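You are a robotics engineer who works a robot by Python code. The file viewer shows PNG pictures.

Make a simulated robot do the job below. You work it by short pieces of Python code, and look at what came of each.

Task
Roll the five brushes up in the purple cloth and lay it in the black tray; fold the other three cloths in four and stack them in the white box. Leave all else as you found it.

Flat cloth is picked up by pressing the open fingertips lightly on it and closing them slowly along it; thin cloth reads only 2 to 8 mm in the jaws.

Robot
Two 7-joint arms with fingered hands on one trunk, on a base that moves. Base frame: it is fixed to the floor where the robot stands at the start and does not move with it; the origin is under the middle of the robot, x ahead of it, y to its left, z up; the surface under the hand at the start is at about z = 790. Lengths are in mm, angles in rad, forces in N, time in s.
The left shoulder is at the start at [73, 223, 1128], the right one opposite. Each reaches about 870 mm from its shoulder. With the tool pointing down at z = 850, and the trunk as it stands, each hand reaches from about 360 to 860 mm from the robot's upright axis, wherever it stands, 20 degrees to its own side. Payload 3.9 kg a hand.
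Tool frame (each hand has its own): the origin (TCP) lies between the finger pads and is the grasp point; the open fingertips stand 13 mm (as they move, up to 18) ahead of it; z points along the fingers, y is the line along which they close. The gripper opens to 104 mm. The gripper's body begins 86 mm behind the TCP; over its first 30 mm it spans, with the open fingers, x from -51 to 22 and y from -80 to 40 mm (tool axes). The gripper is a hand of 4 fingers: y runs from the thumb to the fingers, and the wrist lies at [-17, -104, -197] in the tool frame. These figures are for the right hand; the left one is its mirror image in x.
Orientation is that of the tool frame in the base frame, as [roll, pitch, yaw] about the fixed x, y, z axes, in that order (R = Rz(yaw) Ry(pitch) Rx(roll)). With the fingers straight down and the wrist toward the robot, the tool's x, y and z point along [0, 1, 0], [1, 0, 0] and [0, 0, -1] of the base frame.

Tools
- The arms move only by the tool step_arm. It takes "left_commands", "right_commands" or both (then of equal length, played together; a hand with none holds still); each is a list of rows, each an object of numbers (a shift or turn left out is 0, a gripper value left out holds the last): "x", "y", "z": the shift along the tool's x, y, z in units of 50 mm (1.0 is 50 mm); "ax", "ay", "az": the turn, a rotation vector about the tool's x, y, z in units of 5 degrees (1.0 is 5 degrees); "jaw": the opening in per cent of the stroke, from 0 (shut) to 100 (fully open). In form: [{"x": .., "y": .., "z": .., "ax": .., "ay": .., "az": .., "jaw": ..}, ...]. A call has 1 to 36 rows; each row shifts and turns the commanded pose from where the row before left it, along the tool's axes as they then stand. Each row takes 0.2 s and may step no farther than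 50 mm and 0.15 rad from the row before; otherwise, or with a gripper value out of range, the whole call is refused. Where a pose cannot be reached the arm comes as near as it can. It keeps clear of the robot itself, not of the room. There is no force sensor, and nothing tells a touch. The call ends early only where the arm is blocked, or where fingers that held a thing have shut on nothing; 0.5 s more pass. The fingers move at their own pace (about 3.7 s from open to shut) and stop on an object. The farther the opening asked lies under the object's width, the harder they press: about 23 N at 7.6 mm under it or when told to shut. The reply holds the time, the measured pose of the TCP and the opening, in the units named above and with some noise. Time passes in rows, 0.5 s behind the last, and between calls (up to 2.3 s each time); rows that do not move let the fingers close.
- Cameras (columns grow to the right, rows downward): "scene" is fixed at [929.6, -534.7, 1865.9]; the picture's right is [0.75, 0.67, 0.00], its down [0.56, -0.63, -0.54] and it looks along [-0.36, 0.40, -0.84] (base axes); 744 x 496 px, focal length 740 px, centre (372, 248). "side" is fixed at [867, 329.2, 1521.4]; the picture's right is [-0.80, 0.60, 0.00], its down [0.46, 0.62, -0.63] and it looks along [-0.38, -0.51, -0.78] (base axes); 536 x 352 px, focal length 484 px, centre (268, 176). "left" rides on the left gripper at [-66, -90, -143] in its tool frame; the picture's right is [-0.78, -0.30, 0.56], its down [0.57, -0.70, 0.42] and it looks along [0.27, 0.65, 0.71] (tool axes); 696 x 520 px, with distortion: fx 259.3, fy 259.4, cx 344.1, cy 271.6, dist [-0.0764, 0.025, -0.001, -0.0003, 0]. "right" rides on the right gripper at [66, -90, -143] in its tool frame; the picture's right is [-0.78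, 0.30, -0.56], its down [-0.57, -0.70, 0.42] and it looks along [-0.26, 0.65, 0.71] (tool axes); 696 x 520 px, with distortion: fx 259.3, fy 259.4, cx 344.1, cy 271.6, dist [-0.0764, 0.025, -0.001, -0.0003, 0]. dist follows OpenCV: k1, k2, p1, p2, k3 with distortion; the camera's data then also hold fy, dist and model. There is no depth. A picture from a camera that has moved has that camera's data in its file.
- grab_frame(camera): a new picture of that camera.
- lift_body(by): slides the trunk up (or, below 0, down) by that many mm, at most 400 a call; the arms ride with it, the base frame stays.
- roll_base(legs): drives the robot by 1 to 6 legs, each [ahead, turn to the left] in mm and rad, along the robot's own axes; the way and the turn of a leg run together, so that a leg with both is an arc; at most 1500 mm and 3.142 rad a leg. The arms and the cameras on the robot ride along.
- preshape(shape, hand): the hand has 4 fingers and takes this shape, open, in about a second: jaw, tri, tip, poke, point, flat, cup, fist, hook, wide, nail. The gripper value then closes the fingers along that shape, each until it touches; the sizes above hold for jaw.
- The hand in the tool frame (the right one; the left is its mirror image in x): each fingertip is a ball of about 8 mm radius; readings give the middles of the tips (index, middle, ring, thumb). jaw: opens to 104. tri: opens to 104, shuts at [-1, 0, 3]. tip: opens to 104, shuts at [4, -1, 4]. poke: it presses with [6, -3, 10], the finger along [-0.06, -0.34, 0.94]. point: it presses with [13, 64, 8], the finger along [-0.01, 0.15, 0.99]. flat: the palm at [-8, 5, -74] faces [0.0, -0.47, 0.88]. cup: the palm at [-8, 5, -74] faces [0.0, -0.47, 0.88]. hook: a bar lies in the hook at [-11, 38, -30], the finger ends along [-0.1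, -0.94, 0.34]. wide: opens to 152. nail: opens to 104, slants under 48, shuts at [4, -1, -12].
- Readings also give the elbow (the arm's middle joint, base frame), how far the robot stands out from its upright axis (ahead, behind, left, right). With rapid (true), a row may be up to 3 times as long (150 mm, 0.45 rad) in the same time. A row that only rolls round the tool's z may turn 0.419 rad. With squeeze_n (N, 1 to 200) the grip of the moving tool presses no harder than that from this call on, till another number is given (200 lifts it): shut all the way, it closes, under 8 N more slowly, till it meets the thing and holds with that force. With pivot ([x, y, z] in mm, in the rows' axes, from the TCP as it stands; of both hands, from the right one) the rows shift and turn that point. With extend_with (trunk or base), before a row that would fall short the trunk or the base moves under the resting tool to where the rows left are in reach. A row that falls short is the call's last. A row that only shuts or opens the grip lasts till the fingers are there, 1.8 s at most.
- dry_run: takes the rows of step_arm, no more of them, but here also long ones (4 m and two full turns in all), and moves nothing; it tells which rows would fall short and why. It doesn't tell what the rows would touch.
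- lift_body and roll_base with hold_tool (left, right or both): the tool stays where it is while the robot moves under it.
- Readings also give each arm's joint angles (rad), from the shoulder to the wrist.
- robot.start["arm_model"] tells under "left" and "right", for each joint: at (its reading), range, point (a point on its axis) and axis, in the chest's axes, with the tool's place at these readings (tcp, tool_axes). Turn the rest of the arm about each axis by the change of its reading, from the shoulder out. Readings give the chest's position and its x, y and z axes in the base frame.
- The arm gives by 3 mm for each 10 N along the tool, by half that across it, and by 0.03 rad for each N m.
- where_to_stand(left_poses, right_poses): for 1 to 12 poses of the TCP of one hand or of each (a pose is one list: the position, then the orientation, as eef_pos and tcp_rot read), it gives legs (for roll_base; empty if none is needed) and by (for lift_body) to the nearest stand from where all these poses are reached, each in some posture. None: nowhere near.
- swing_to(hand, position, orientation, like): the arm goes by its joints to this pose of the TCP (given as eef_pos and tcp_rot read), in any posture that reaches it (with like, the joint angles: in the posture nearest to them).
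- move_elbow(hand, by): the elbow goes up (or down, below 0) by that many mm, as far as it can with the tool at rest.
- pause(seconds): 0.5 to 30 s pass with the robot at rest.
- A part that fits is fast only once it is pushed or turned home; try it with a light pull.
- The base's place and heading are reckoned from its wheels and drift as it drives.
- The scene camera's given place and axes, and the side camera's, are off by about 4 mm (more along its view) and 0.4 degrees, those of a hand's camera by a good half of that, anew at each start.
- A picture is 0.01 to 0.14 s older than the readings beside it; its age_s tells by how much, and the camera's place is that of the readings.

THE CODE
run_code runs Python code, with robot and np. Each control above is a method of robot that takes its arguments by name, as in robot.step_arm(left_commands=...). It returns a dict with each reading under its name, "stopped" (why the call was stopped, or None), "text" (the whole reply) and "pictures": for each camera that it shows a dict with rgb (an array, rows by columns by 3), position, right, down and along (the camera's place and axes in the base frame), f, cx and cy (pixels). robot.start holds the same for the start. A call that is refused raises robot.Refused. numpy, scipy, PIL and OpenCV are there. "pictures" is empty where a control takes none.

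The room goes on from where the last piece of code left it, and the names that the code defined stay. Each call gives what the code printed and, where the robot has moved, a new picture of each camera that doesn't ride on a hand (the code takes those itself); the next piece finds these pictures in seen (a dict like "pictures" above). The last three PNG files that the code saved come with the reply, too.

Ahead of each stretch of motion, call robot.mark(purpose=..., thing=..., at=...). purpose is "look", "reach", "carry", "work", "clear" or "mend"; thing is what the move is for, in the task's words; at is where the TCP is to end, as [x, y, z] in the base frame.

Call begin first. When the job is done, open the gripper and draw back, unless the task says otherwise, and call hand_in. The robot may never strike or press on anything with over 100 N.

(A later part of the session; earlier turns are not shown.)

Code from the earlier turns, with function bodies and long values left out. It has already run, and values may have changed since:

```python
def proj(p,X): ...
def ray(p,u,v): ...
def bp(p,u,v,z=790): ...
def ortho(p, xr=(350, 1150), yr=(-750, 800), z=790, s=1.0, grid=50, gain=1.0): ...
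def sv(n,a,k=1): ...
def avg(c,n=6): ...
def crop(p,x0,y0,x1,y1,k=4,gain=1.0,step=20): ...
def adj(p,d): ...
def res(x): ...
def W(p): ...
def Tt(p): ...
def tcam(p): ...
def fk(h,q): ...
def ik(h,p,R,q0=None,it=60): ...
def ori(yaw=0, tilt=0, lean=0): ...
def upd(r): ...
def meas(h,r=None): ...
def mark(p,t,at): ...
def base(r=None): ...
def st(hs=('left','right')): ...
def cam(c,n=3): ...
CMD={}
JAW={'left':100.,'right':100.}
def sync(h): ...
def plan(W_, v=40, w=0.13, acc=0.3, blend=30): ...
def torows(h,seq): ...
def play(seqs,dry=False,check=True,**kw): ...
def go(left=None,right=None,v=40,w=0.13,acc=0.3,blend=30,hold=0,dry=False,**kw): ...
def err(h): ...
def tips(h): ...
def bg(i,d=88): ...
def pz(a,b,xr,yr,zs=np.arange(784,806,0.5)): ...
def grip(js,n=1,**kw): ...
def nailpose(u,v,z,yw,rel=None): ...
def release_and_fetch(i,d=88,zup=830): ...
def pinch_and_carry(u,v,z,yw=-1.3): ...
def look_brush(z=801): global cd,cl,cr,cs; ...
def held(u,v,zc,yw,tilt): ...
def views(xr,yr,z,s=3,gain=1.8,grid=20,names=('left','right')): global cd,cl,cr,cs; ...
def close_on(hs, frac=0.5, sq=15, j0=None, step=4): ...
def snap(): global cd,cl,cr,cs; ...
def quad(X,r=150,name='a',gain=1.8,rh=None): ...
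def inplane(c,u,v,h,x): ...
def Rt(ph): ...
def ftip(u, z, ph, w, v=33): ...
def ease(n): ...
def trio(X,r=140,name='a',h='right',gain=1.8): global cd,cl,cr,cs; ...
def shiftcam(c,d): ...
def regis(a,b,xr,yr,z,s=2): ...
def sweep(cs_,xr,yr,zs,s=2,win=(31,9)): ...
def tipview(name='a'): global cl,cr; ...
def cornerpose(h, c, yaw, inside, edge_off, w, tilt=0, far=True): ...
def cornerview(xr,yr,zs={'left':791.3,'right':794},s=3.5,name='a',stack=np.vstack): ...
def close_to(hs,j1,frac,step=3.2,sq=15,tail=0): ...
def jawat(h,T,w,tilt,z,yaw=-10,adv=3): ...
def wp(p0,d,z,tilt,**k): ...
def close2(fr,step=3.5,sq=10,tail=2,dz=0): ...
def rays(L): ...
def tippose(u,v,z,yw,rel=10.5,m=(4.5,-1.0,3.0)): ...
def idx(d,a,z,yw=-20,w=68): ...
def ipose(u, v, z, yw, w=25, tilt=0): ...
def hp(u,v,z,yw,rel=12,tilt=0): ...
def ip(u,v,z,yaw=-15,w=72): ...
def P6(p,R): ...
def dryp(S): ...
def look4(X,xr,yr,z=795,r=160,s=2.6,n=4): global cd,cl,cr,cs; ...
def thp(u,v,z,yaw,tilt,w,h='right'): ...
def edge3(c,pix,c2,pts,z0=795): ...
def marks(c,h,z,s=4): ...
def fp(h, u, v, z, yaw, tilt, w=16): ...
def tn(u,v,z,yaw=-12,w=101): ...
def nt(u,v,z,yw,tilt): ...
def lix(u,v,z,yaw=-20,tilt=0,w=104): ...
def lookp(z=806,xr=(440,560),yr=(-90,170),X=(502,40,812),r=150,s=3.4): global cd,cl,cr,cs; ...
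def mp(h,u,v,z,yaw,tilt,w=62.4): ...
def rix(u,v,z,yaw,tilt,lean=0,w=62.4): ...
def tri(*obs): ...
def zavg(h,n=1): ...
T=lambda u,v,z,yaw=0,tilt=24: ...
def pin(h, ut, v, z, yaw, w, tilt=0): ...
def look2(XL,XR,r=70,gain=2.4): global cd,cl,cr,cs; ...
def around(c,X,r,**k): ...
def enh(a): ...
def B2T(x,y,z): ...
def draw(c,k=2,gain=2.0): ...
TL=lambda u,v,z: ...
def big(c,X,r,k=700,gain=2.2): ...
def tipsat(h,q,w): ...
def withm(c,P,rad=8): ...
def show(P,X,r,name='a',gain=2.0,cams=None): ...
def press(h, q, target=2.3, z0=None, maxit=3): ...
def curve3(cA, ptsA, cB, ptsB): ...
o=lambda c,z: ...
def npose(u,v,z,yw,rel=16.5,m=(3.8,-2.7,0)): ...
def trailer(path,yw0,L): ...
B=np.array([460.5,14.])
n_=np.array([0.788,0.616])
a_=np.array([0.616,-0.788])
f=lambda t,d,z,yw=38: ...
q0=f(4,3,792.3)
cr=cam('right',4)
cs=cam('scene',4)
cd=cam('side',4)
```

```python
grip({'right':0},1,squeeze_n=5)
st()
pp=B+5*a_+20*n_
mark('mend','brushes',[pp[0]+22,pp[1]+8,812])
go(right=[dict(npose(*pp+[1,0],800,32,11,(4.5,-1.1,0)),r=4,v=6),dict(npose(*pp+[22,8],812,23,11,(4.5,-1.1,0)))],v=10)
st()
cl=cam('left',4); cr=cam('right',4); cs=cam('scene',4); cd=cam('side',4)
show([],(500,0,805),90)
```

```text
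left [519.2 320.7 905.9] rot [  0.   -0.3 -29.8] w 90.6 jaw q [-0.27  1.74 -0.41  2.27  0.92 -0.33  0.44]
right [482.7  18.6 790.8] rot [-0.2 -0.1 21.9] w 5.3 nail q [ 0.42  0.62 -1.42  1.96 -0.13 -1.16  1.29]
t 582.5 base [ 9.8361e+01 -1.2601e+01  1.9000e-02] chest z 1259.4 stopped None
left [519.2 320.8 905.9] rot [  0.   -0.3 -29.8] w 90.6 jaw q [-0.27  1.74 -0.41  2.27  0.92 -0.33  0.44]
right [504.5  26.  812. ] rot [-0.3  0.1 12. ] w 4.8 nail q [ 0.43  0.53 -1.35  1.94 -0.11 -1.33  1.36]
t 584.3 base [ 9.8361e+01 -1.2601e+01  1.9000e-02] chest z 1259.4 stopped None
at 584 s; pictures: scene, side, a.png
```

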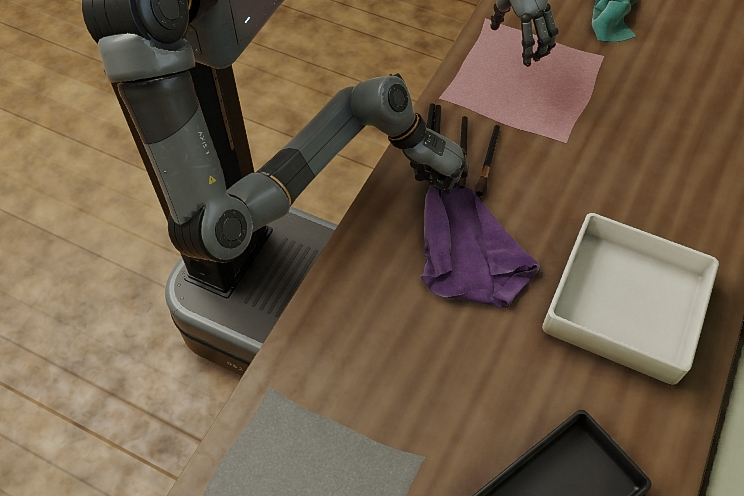

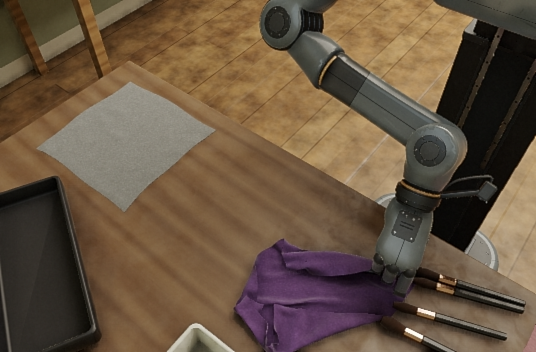

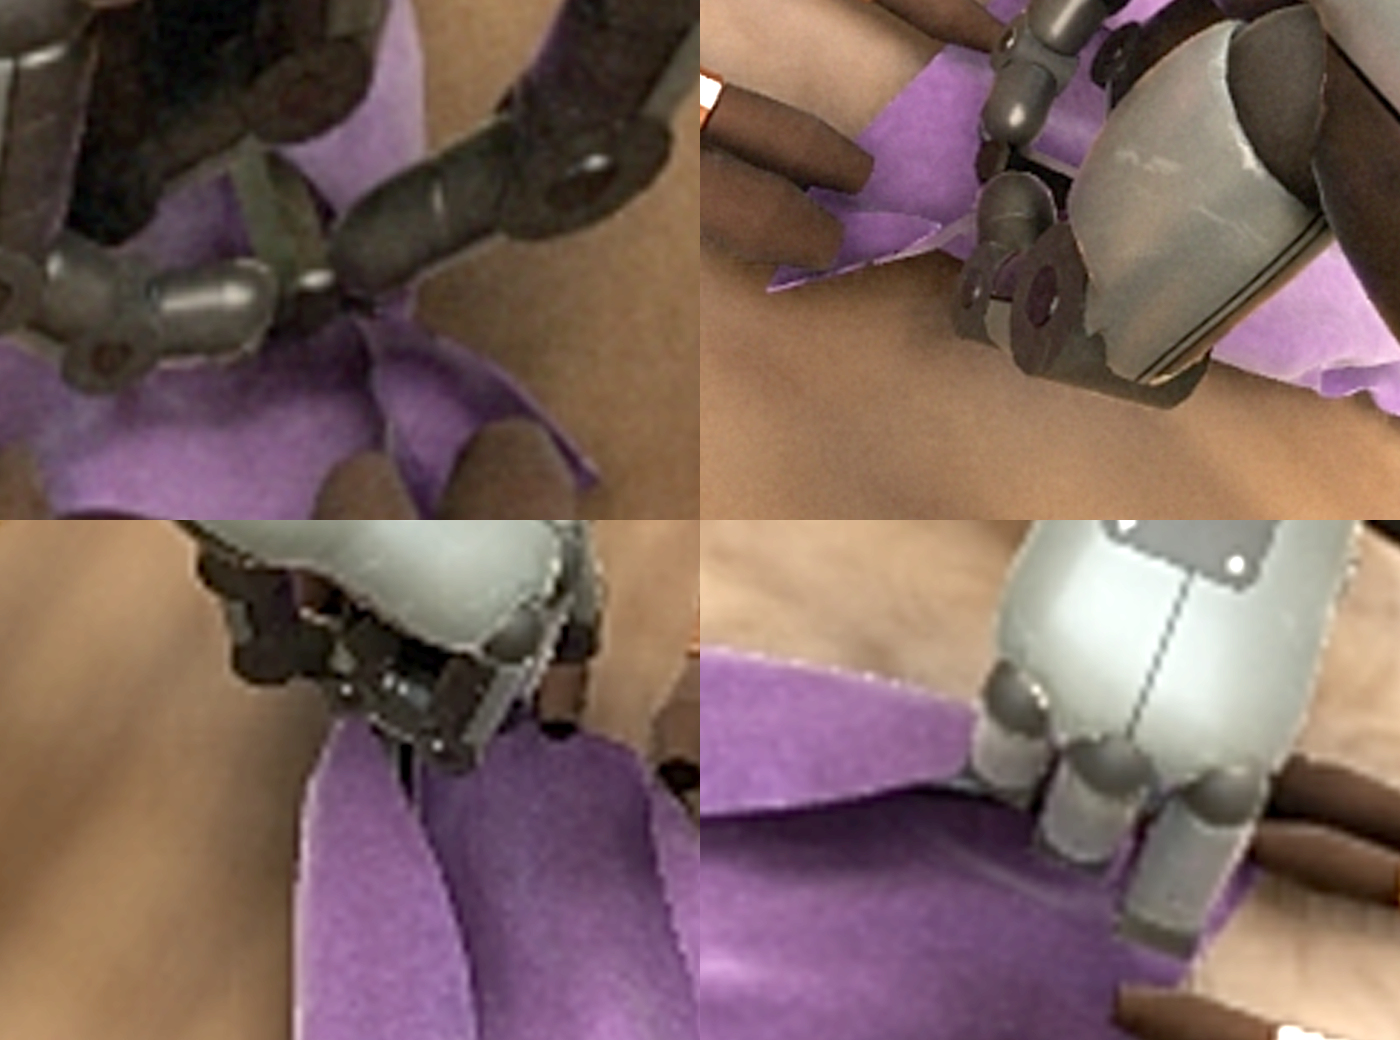

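```python
Rl=ori(-80); pl=np.array([622,-66,807.])
mark('mend','purple cloth',pl)
go(left=[dict(p=[625,160,895],R=ori(-55),jaw=14,r=60),dict(p=[628,-58,862],R=Rl,r=25),dict(p=pl+[0,0,9],R=Rl,r=3,v=18),dict(p=pl,R=Rl,v=5)],v=40)
press('left',None,target=2.0); st()
cl=cam('left',4); cr=cam('right',4); cs=cam('scene',4); cd=cam('side',4)
show([],(540,-20,805),120)
```

```text
left z 802.2 err [-1.   0.3  1.3]
left [621.  -65.7 803.5] rot [  0.2   0.1 -80.1] w 15.2 jaw q [ 0.76  0.45 -1.12  1.48  1.15 -0.84 -0.46]
right [504.3  25.8 811.7] rot [-0.3  0.1 12. ] w 4.8 nail q [ 0.43  0.53 -1.35  1.94 -0.11 -1.32  1.36]
t 589.7 base [ 9.8361e+01 -1.2601e+01  1.9000e-02] chest z 1259.4 stopped None
at 590 s; pictures: scene, side, a.png
```

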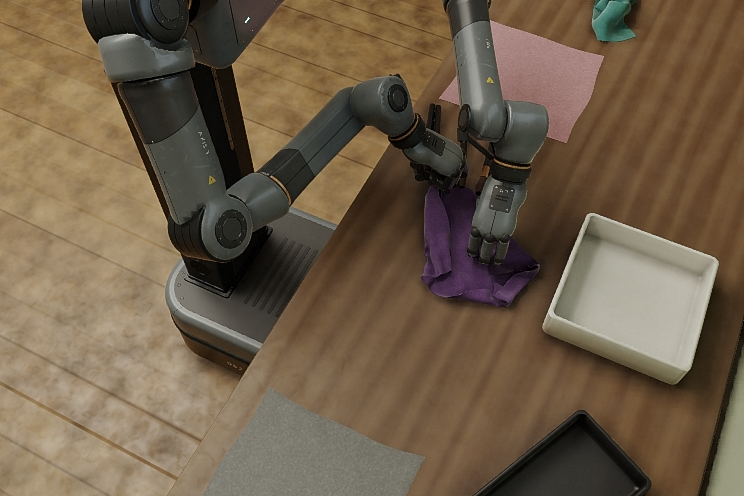

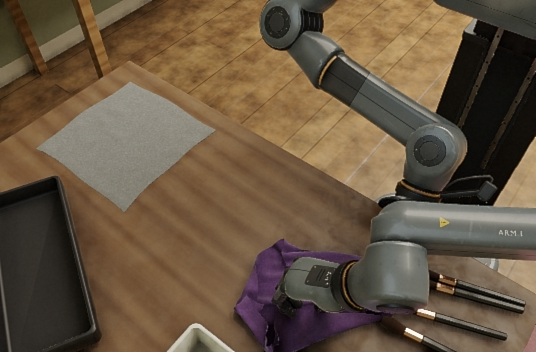

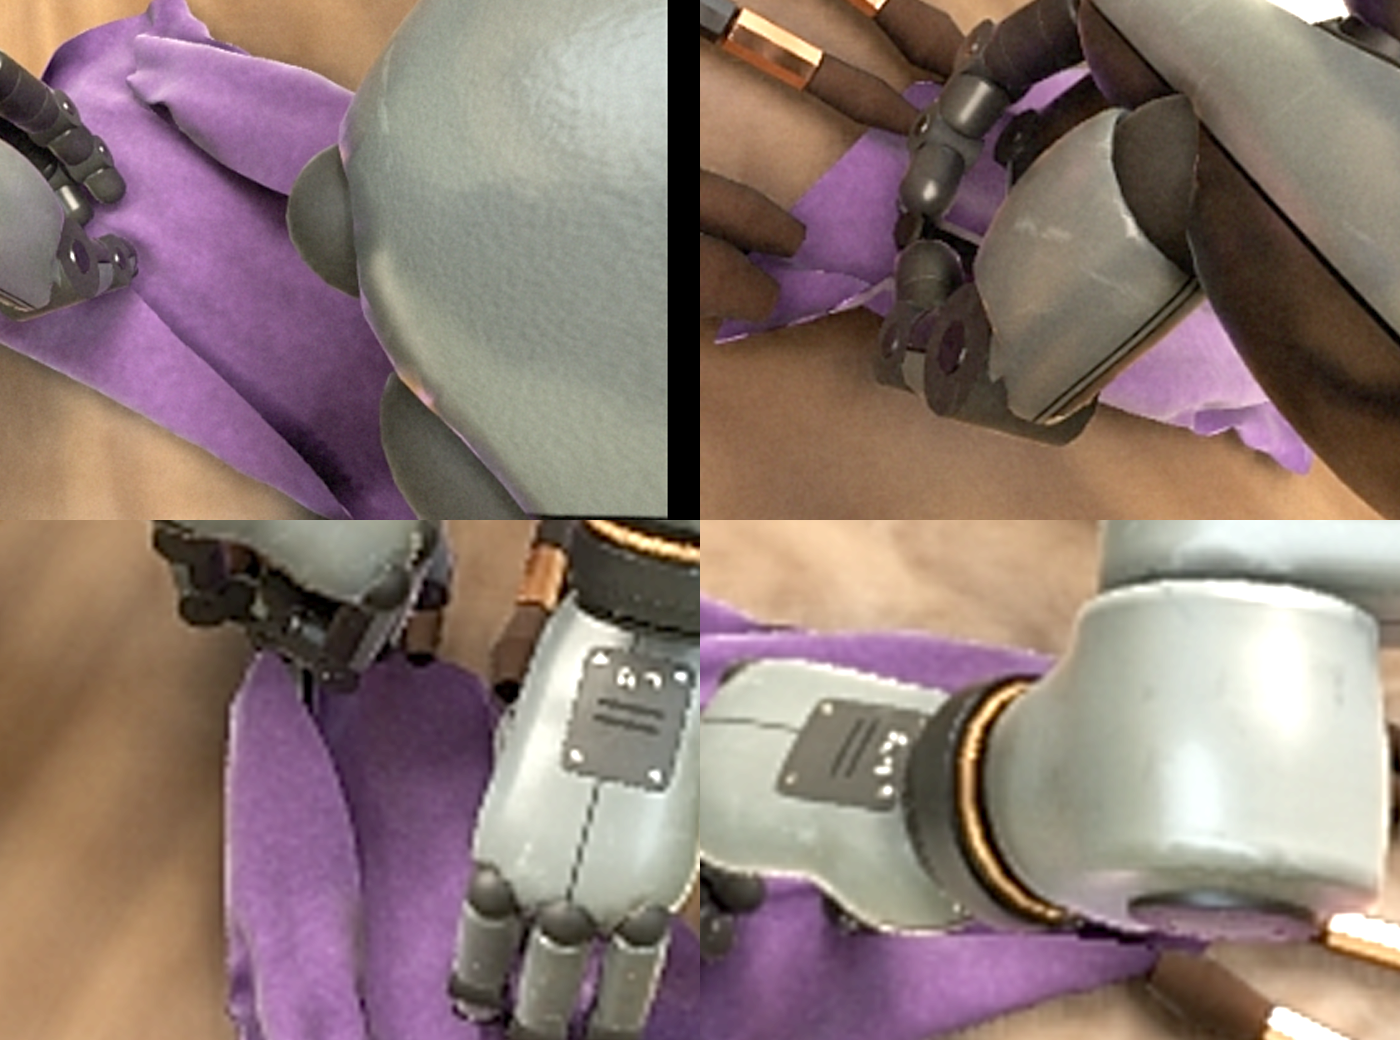

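```python
p,R=CMD['left']; go(left=[dict(p=p-[0,0,1.2],R=R)],v=5)
q=npose(476,50,845,27,11,(4.5,-1.1,0))
mark('mend','brushes',q['p'])
go(right=[q],v=9)
st()
cl=cam('left',4); cr=cam('right',4); cs=cam('scene',4); cd=cam('side',4)
show([],(510,10,825),110)
```

```text
left [620.9 -65.3 802.2] rot [  0.2   0.1 -80.1] w 15.2 jaw q [ 0.76  0.45 -1.12  1.47  1.15 -0.84 -0.46]
right [478.9  45.6 844.7] rot [-0.2 -0.1 15.8] w 4.6 nail q [ 0.45  0.51 -1.38  2.05 -0.1  -1.41  1.32]
t 592.1 base [ 9.8361e+01 -1.2601e+01  1.9000e-02] chest z 1258.8 stopped None
at 592 s; pictures: scene, side, a.png
```

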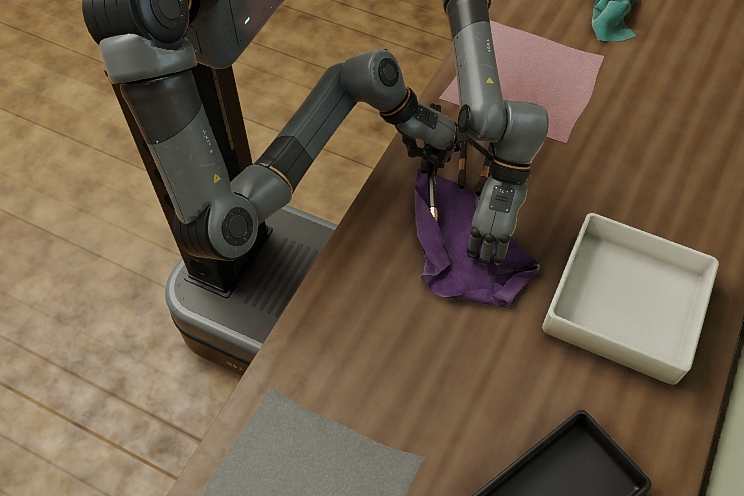

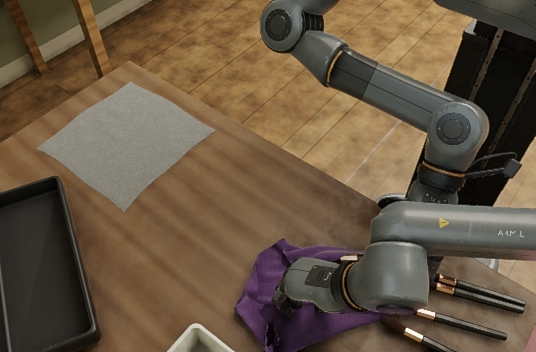

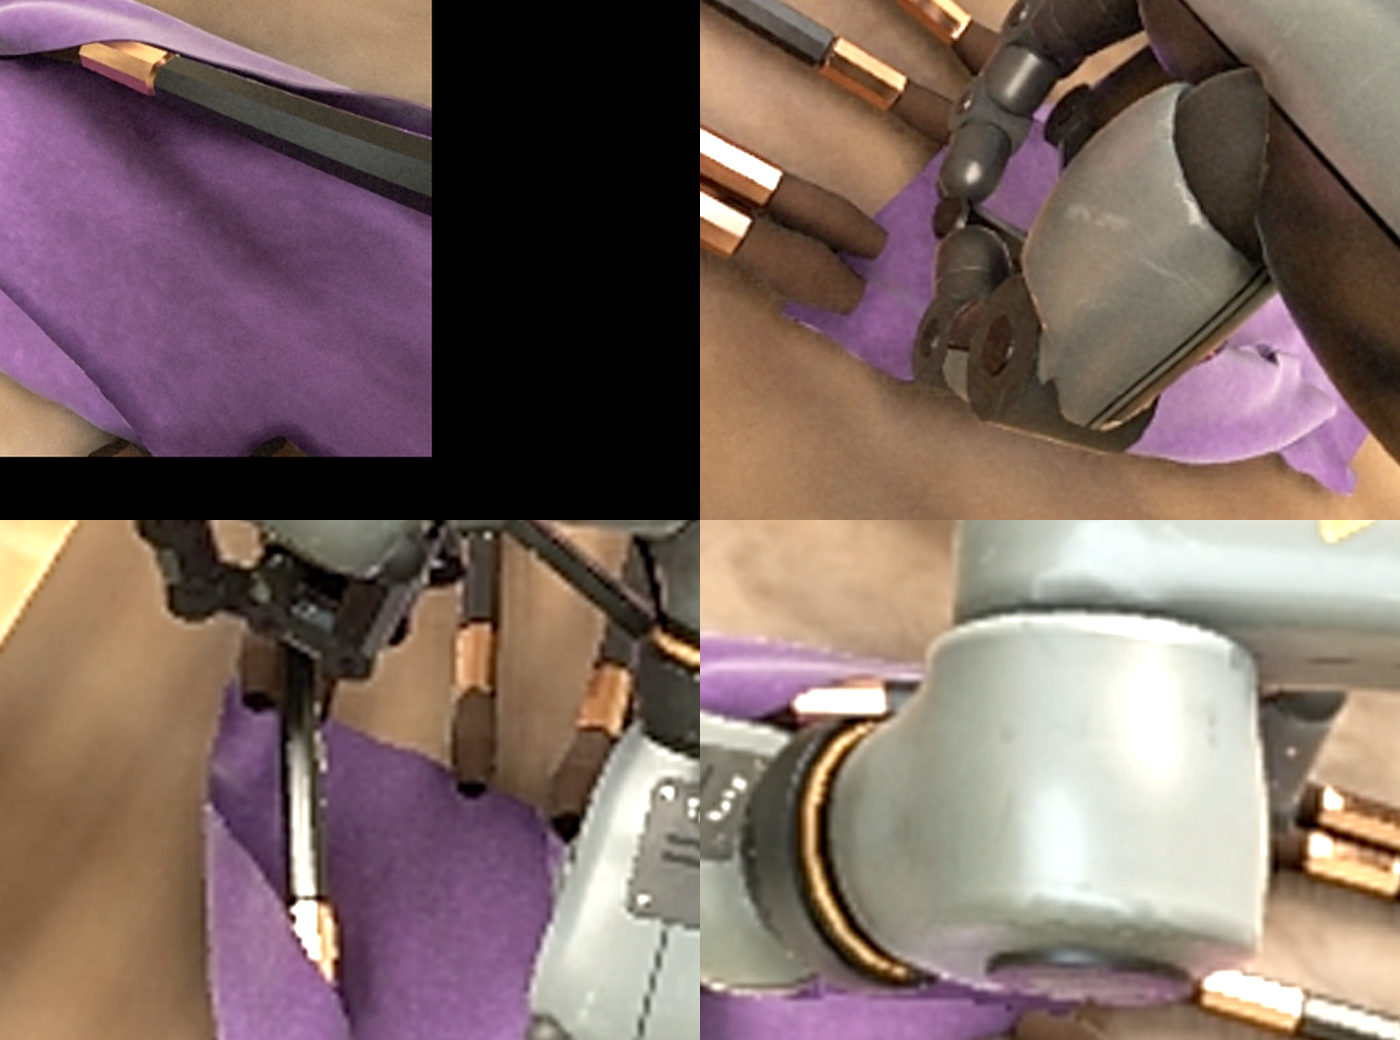

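```python
p,R=CMD['left']
mark('mend','purple cloth',p+[-5,-60,0])
go(left=[dict(p=p+[-5,-60,0],R=R)],v=14)
print(zavg('left'))
mark('clear','purple cloth',[560,335,915])
go(left=[dict(p=p+[0,-55,60],r=25,v=25),dict(p=[650,140,905],R=ori(-60),r=70),dict(p=[560,335,915],R=ori(-35),jaw=43)],v=45)
st()
cl=cam('left',4); cr=cam('right',4); cs=cam('scene',4); cd=cam('side',4)
show([],(540,-20,805),200)
```

```text
[-1.21079209  0.04567722  1.6       ]
left [559.  334.6 915.6] rot [ -0.1  -0.2 -35. ] w 44.0 jaw q [ 0.02  1.67 -0.51  2.15  1.4  -0.46 -0.04]
right [478.9  45.5 844.6] rot [-0.2 -0.1 15.8] w 4.6 nail q [ 0.45  0.51 -1.38  2.05 -0.1  -1.41  1.32]
t 597.7 base [ 9.8457e+01 -1.2628e+01  1.9000e-02] chest z 1258.2 stopped None
at 598 s; pictures: scene, side, a.png
```

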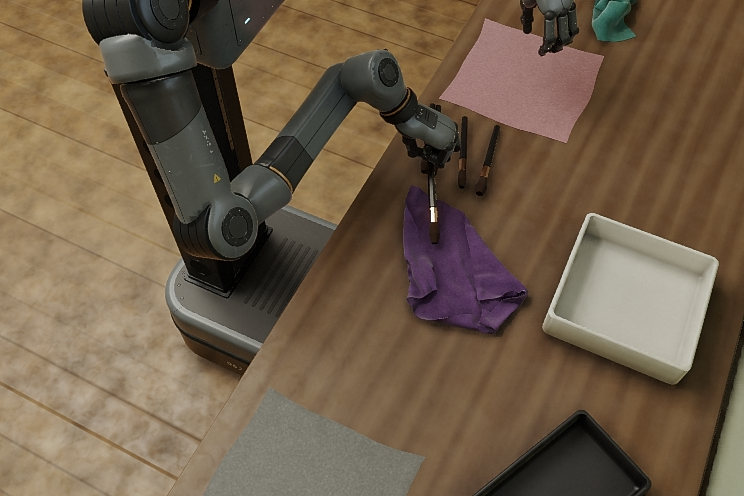

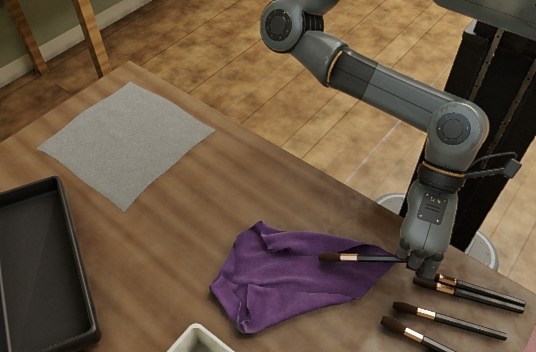

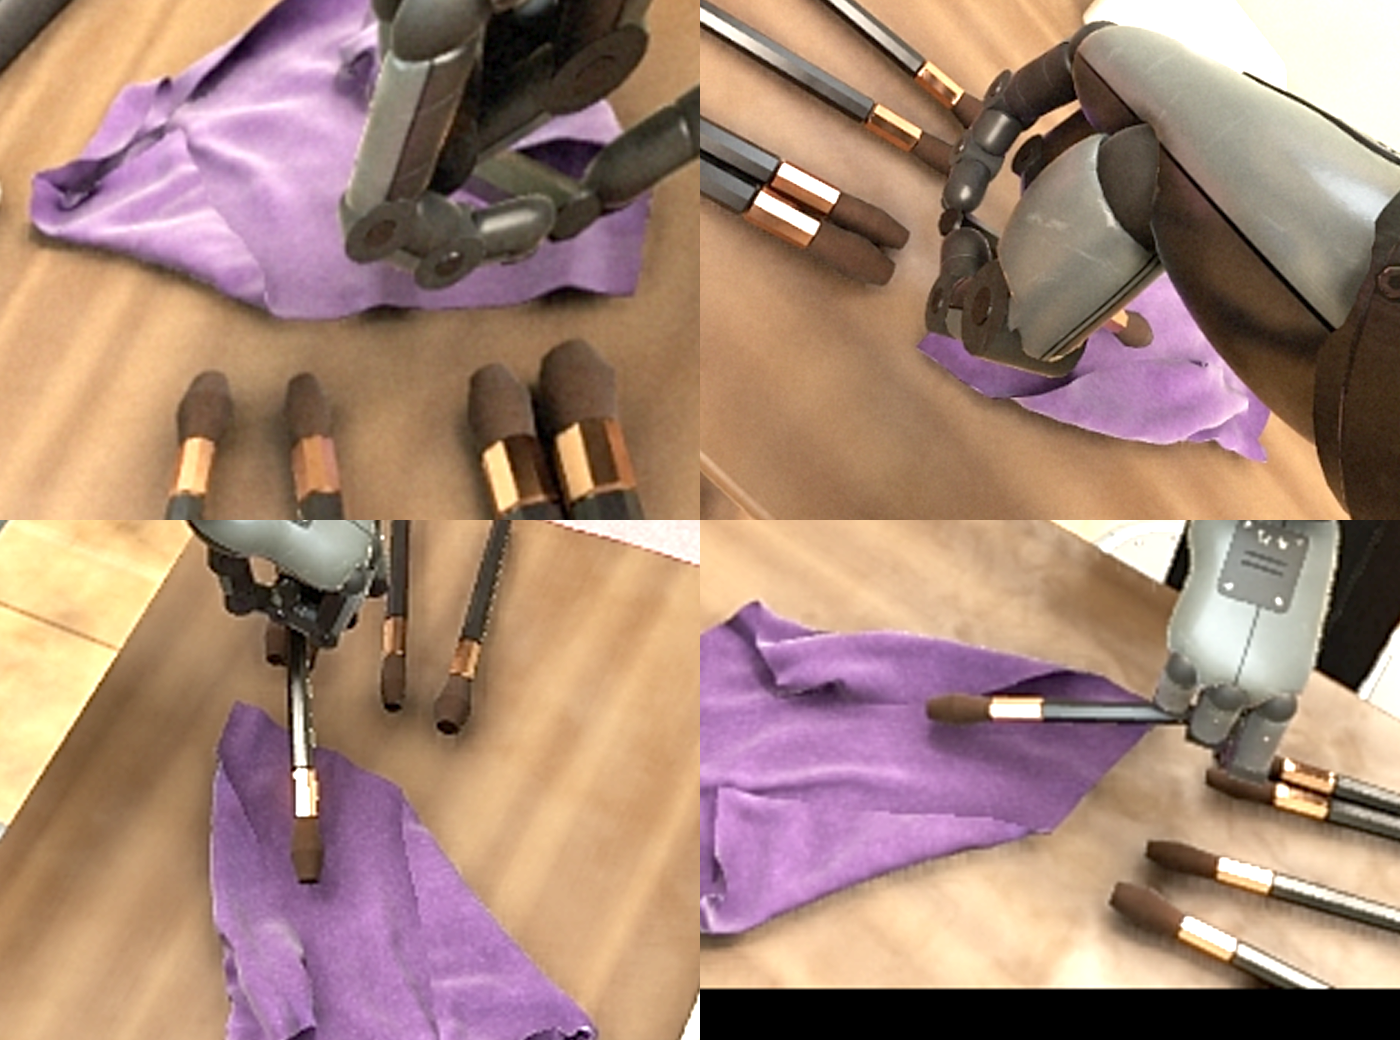

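```python
print(tri((cs,434.5,243),(cd,319,258)))
path=[(476,50),(540,30),(610,40),(655,85),(650,150),(622,205)]; yws=trailer(path,23,150); print(np.round(yws,1))
p=np.array(path[0],float); h=p+150*np.array([np.sin(np.radians(23)),-np.cos(np.radians(23))])
for a,b in zip(path[:-1],path[1:]):
    for t in np.linspace(0,1,30)[1:]:
        p=np.array(a)+(np.array(b)-np.array(a))*t; d=h-p; h=p+d/np.linalg.norm(d)*150
    print(p,h.round())
for px in [(480,194),(497,126),(461,188),(464,117)]: print(bp(cs,*px,800).round())
```

```text
(array([547.2, -96.1, 809.3]), [0.8, 0.8])
[  0.8 -24.3 -31.3 -19.2  -4.7]
[540.  30.] [ 542. -120.]
[610.  40.] [548. -97.]
[655.  85.] [577. -43.]
[650. 150.] [601.   8.]
[622. 205.] [610.  55.]
[576.  43. 800.]
[544. 209. 800.]
[540.  40. 800.]
[479. 202. 800.]
at 598 s; pictures: none, as the robot has not moved
```

```python
path=[(476,50),(545,22),(625,22),(678,68),(672,140),(622,205)]; yws=trailer(path,23,145); print(np.round(yws,1))
zs=(850,850,845,825,791)
wps=[dict(npose(*pp,z,max(yw,-32),11,(4.5,-1.1,0)),r=25) for pp,yw,z in zip(path[1:],yws,zs)]
mark('mend','brushes',wps[-1]['p'])
if go(right=wps,v=20,dry=True):
    go(right=wps,v=20); st()
    cl=cam('left',4); cr=cam('right',4); cs=cam('scene',4); cd=cam('side',4)
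    show([],(560,60,805),220)
```

```text
[ -1.5 -31.3 -38.  -22.1   1.4]
DRY 22 rows: every row is in reach
left [559.  334.9 915.5] rot [ -0.1  -0.1 -35.1] w 44.0 jaw q [ 0.02  1.66 -0.52  2.15  1.4  -0.46 -0.04]
right [623.4 200.  791.3] rot [  0.   -0.3 -10. ] w 4.6 nail q [ 1.14 -0.19 -1.74  0.89  0.59 -1.21  1.92]
t 602.6 base [ 9.8361e+01 -1.2601e+01  1.9000e-02] chest z 1258.4 stopped None
at 603 s; pictures: scene, side, a.png
```

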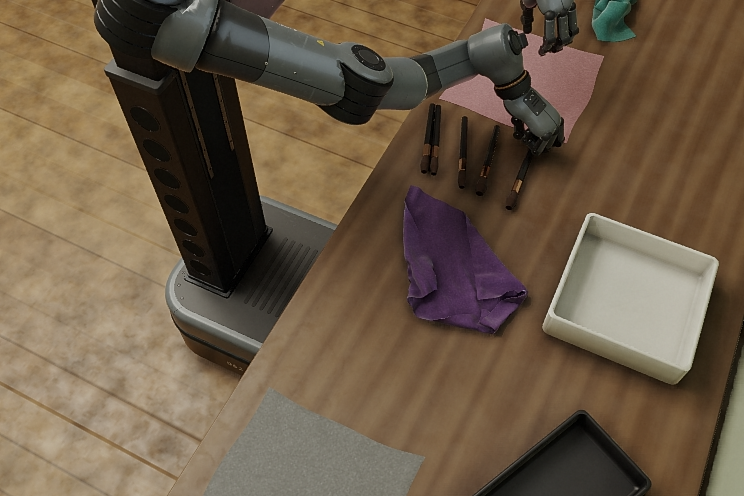

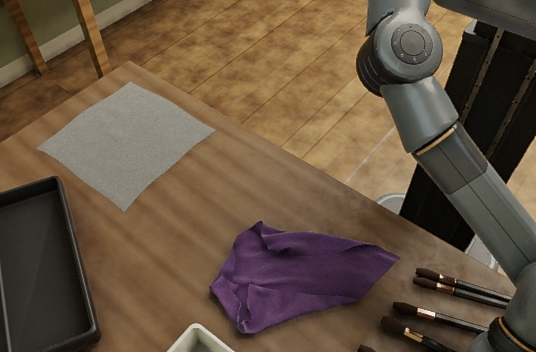

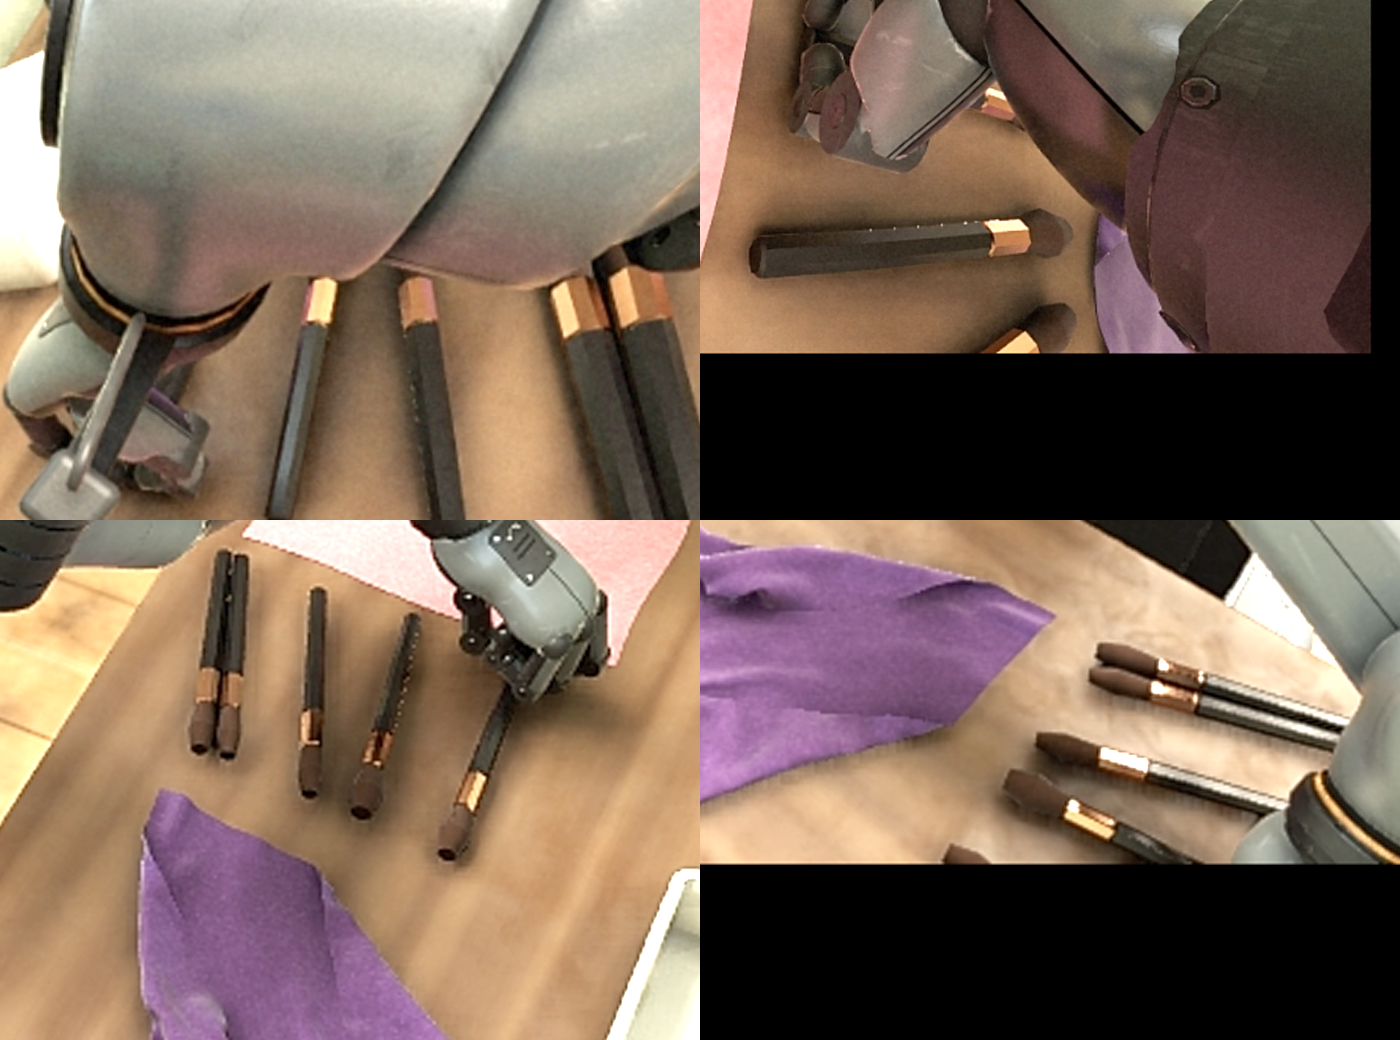

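```python
grip({'right':20},2)
p,R=CMD['right']; pl,Rl=CMD['left']
mark('mend','purple cloth',[470,10,875])
go(right=[dict(p=p+[0,0,40],r=15),dict(p=[600,0,900],R=ori(10),r=80),dict(p=[540,-230,910],R=ori(35),r=60),dict(p=[520,-330,910],R=ori(50))],
   left=[dict(p=pl+[0,0.1,0]),dict(p=pl+[-20,-20,0],R=ori(-38)),dict(p=[490,150,905],R=ori(-50)),dict(p=[470,15,875],R=ori(-60))],v=45)
upd(robot.preshape(shape='jaw',hand='right')); JAW['right']=100
st()
lookp(z=795,xr=(410,720),yr=(-280,70),X=(540,-100,800),r=200,s=2.0)
```

```text
left [468.8  15.  876.2] rot [  0.   -0.1 -59.9] w 44.0 jaw q [ 0.28  0.86 -1.02  2.33  0.51 -1.    0.24]
right [ 519.6 -330.6  909.8] rot [-0.3 -0.  49.9] w 93.3 jaw q [ 1.79  1.84 -2.45  2.25  1.84 -0.25 -0.58]
t 609.0 base [ 9.8457e+01 -1.2628e+01  1.9000e-02] chest z 1258.3 stopped None
at 610 s; pictures: scene, side, b.png, c.png
```

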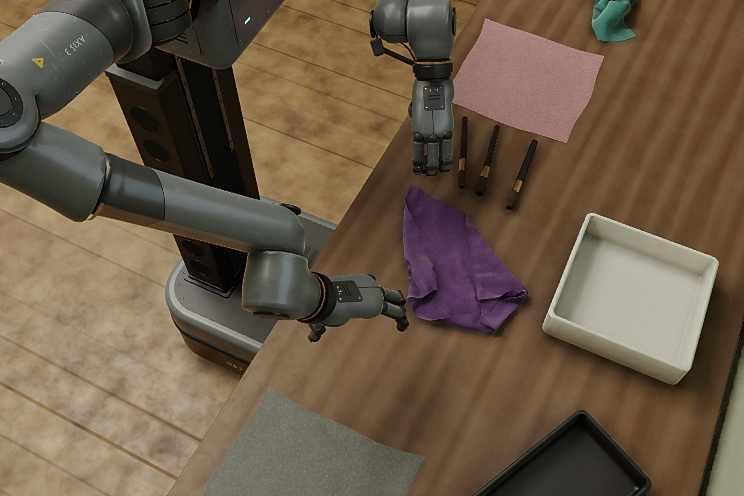

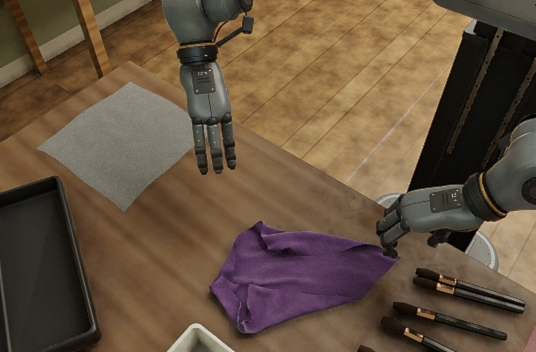

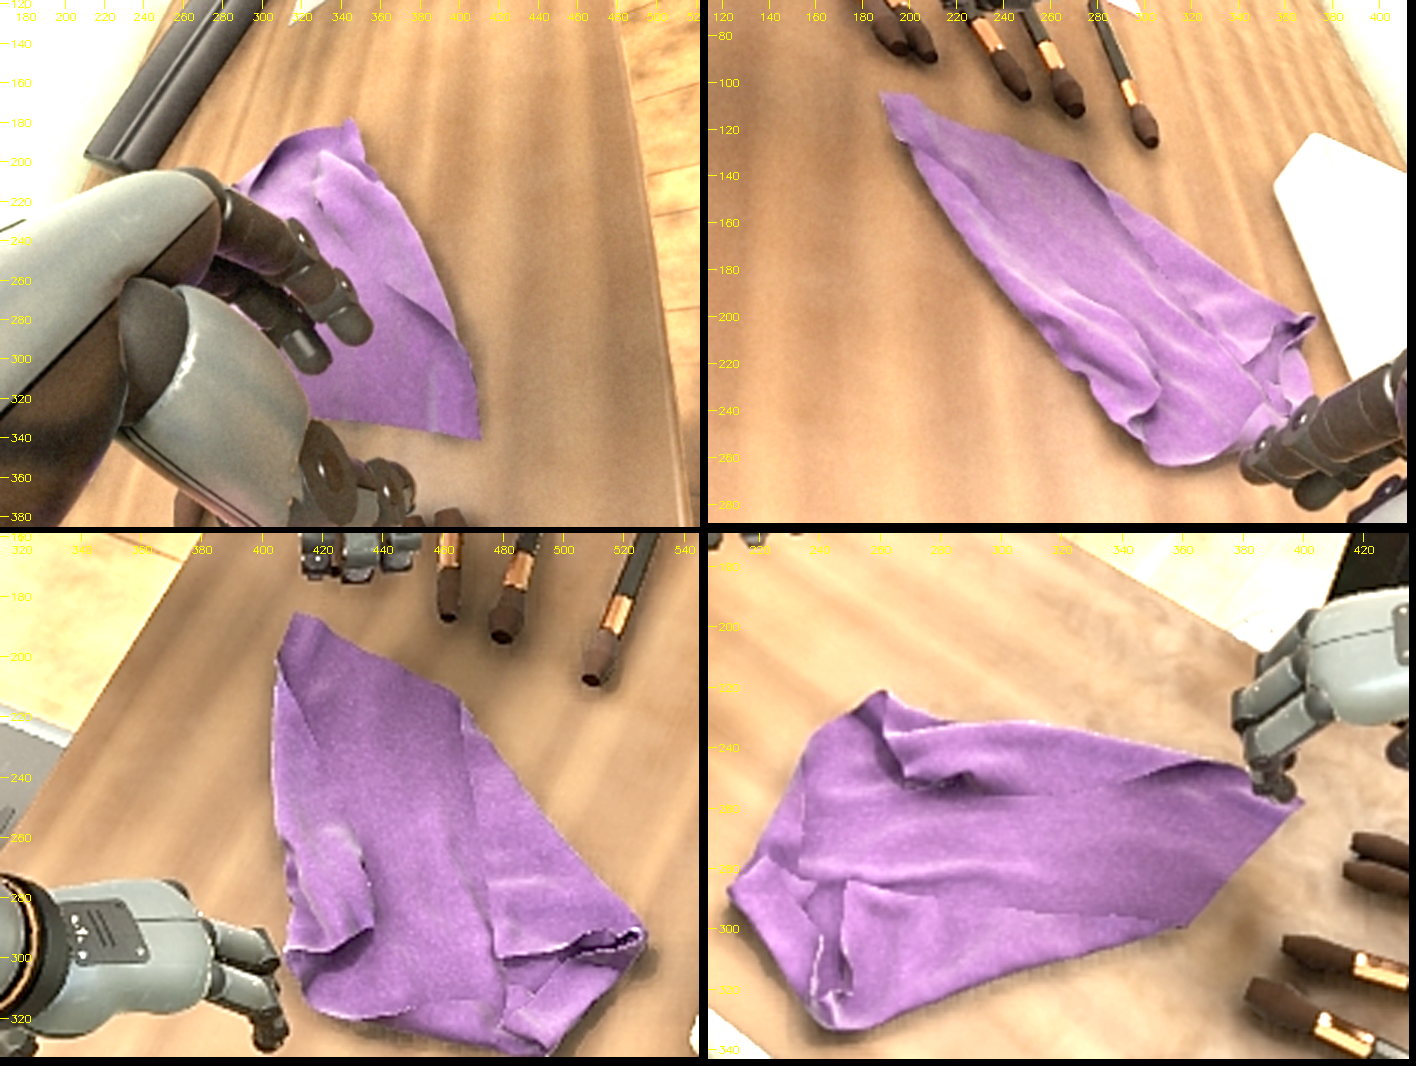

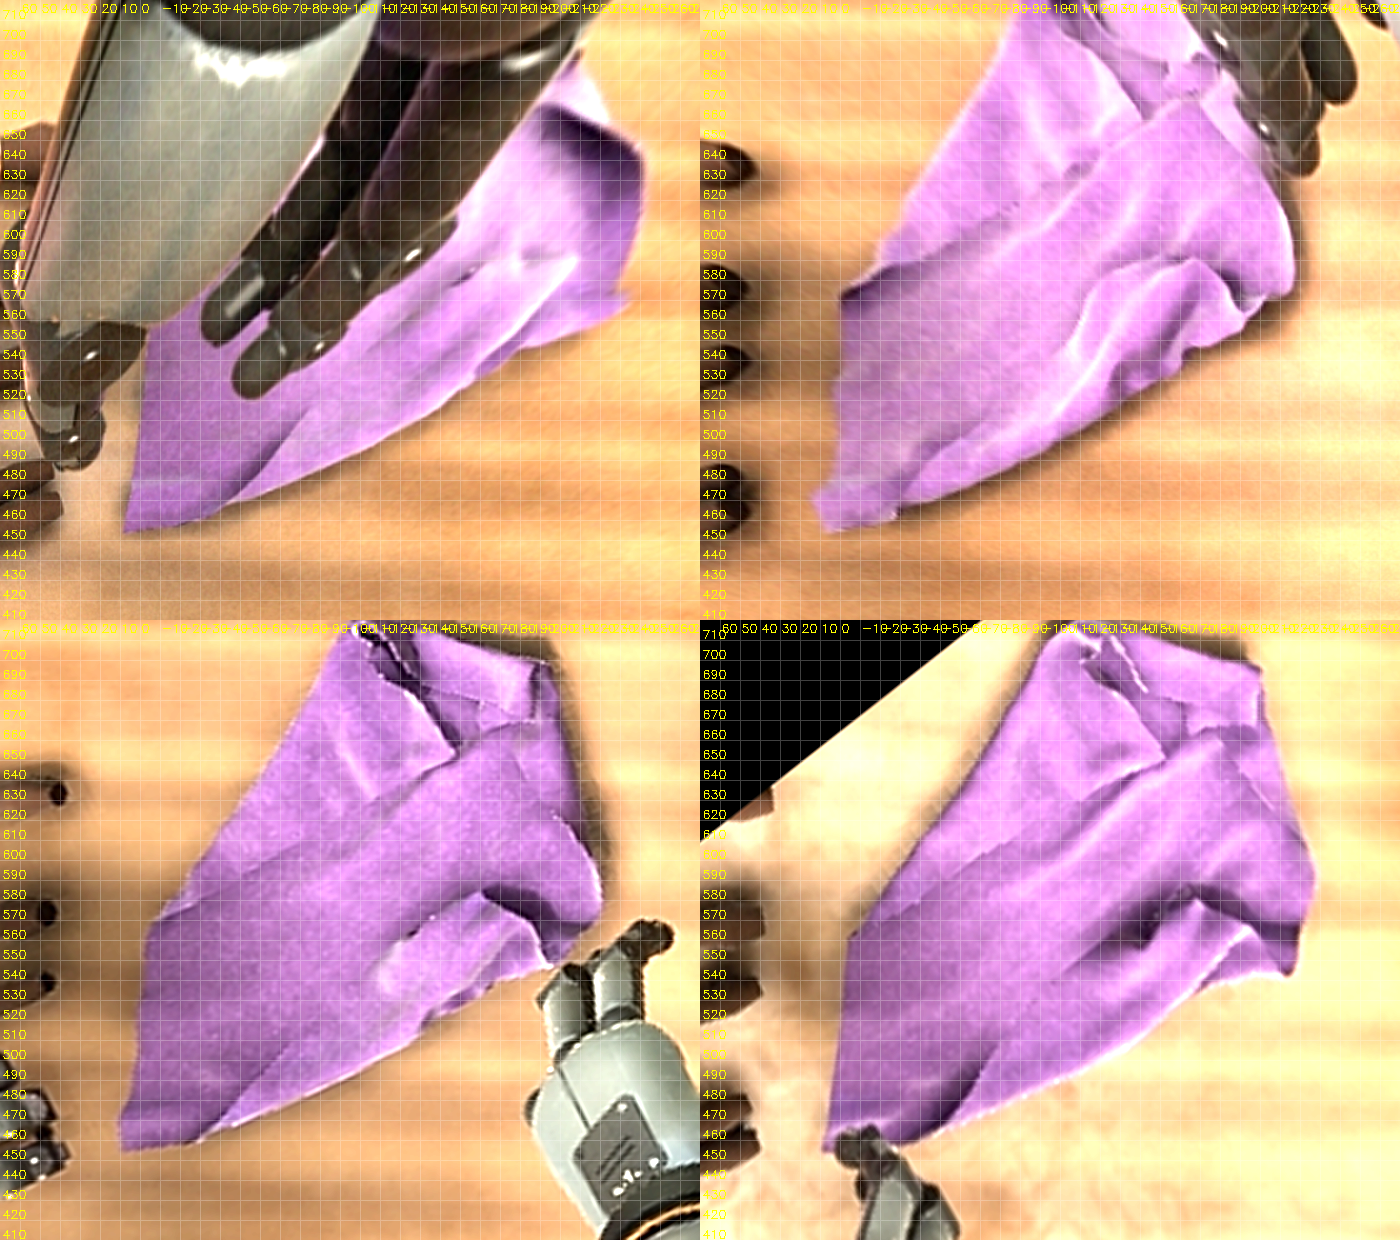

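```python
q=pin('left',465,-5,803,-17,44.7,tilt=0.5)
mark('mend','purple cloth',q['p'])
go(left=[dict(p=q['p']+[0,0,35],R=q['R'],r=15),dict(p=q['p']+[0,0,8],R=q['R'],r=3,v=18),dict(p=q['p'],R=q['R'],v=5)],v=30)
press('left',q,target=2.0); print(tips('left').round(1))
close2({'left':-0.5},step=3.3,sq=12,tail=2,dz=0.6)
st()
cl=cam('left',4); cr=cam('right',4); cs=cam('scene',4); cd=cam('side',4)
show([],(490,-15,800),80)
```

```text
left z 803.0 err [-1.2 -0.4  1.5]
[[519.3 -32.9 801.8]
 [525.1 -12.9 800.6]
 [531.8   8.2 803.6]
 [463.7  -5.6 801.7]]
left [471.9  -7.6 805.4] rot [ -0.1  -0.6 -17. ] w 0.0 jaw q [ 0.01  0.48 -1.09  2.03 -0.29 -1.17  0.93]
right [ 519.6 -330.6  909.9] rot [-0.3 -0.  49.9] w 95.7 jaw q [ 1.79  1.84 -2.45  2.25  1.84 -0.25 -0.59]
t 616.3 base [ 9.8361e+01 -1.2601e+01  1.9000e-02] chest z 1259.0 stopped None
at 617 s; pictures: scene, side, a.png
```

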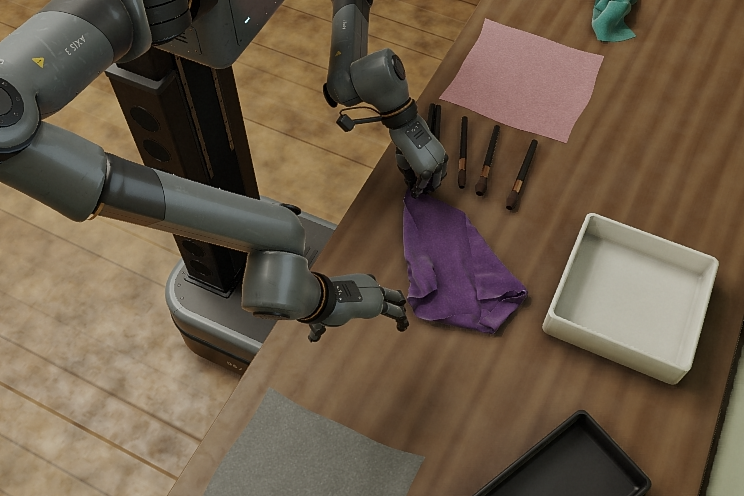

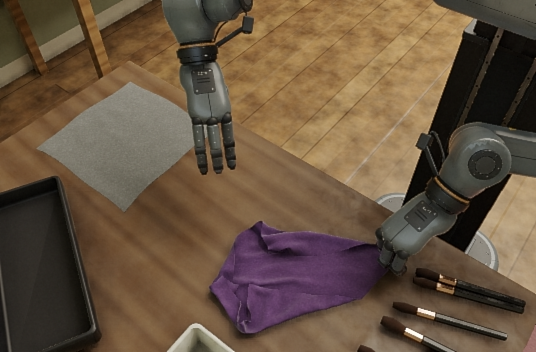

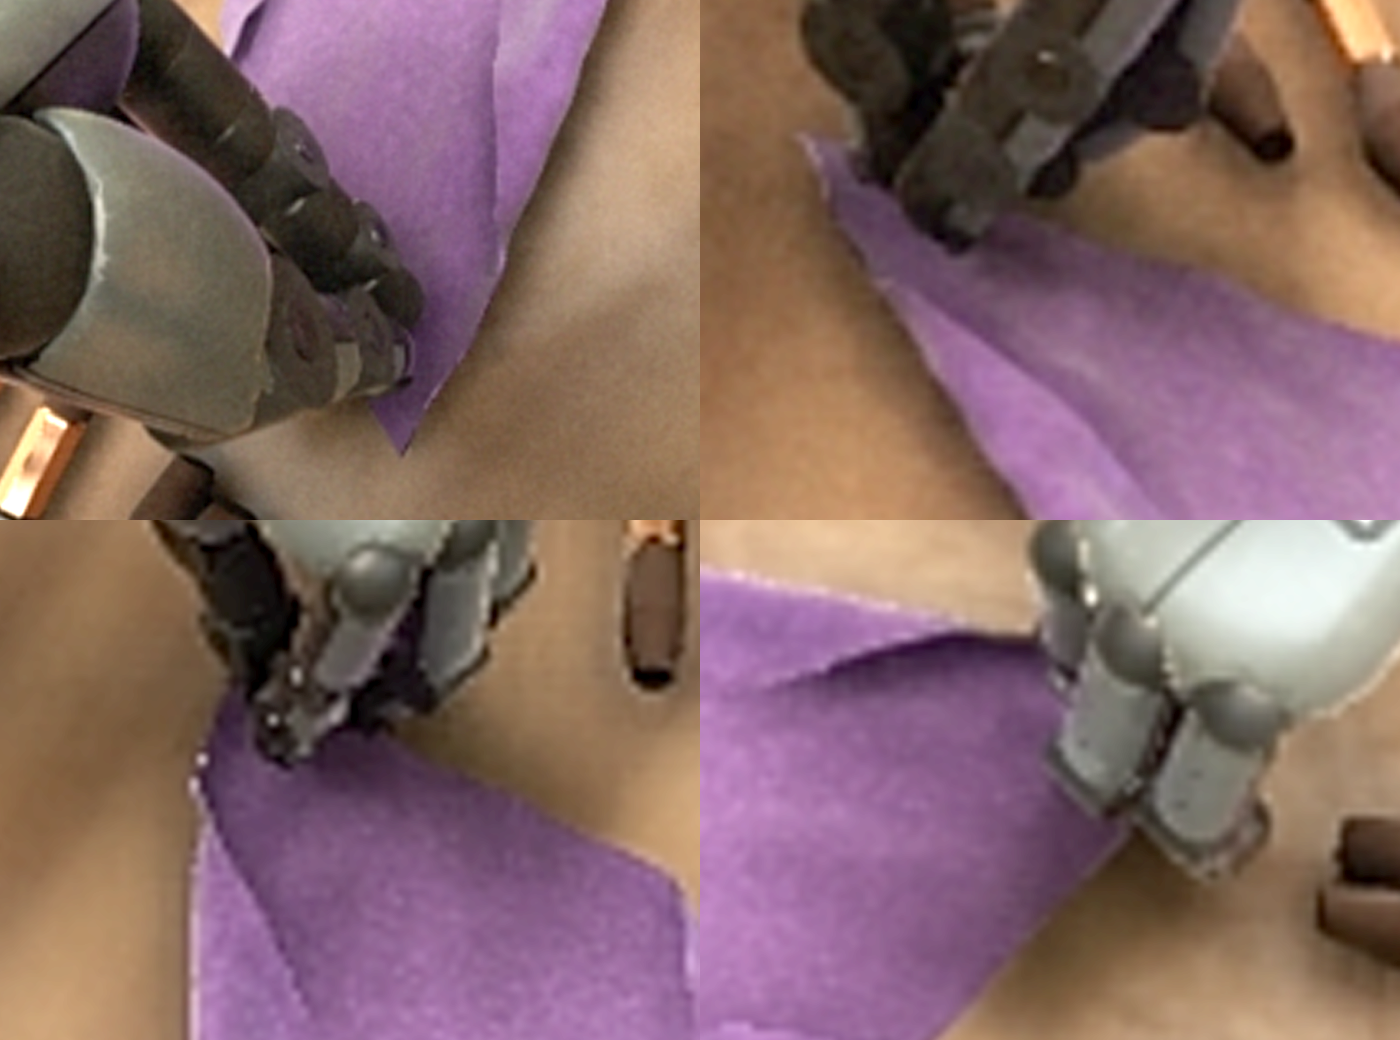

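```python
q=pin('left',463,-4,802.6,-17,47,tilt=0.3)
mark('mend','purple cloth',q['p'])
p,R=CMD['left']
go(left=[dict(p=p+[0,0,8],jaw=45,r=3,v=6),dict(p=q['p']+[0,0,8],R=q['R'],r=3,v=8),dict(p=q['p'],R=q['R'],v=5)],v=10)
print(zavg('left'),tips('left').round(1))
close2({'left':0.5},step=3.3,sq=12,tail=2,dz=0.5)
st()
cl=cam('left',4); cr=cam('right',4); cs=cam('scene',4); cd=cam('side',4)
show([],(505,-15,800),80)
```

```text
[-0.38984737 -0.1687846   1.7       ] [[520.5 -32.5 800.5]
 [526.6 -12.1 800.5]
 [532.2   8.  804.6]
 [462.2  -4.5 801.2]]
left [515.7 -20.3 803.9] rot [ -0.1  -0.6 -17. ] w 0.0 jaw q [ 0.11  0.4  -1.05  1.92 -0.2  -1.16  0.9 ]
right [ 519.6 -330.6  909.8] rot [-0.3 -0.  49.9] w 95.7 jaw q [ 1.79  1.84 -2.45  2.25  1.84 -0.25 -0.59]
t 622.6 base [ 9.8361e+01 -1.2601e+01  1.9000e-02] chest z 1259.0 stopped None
at 624 s; pictures: scene, side, a.png
```

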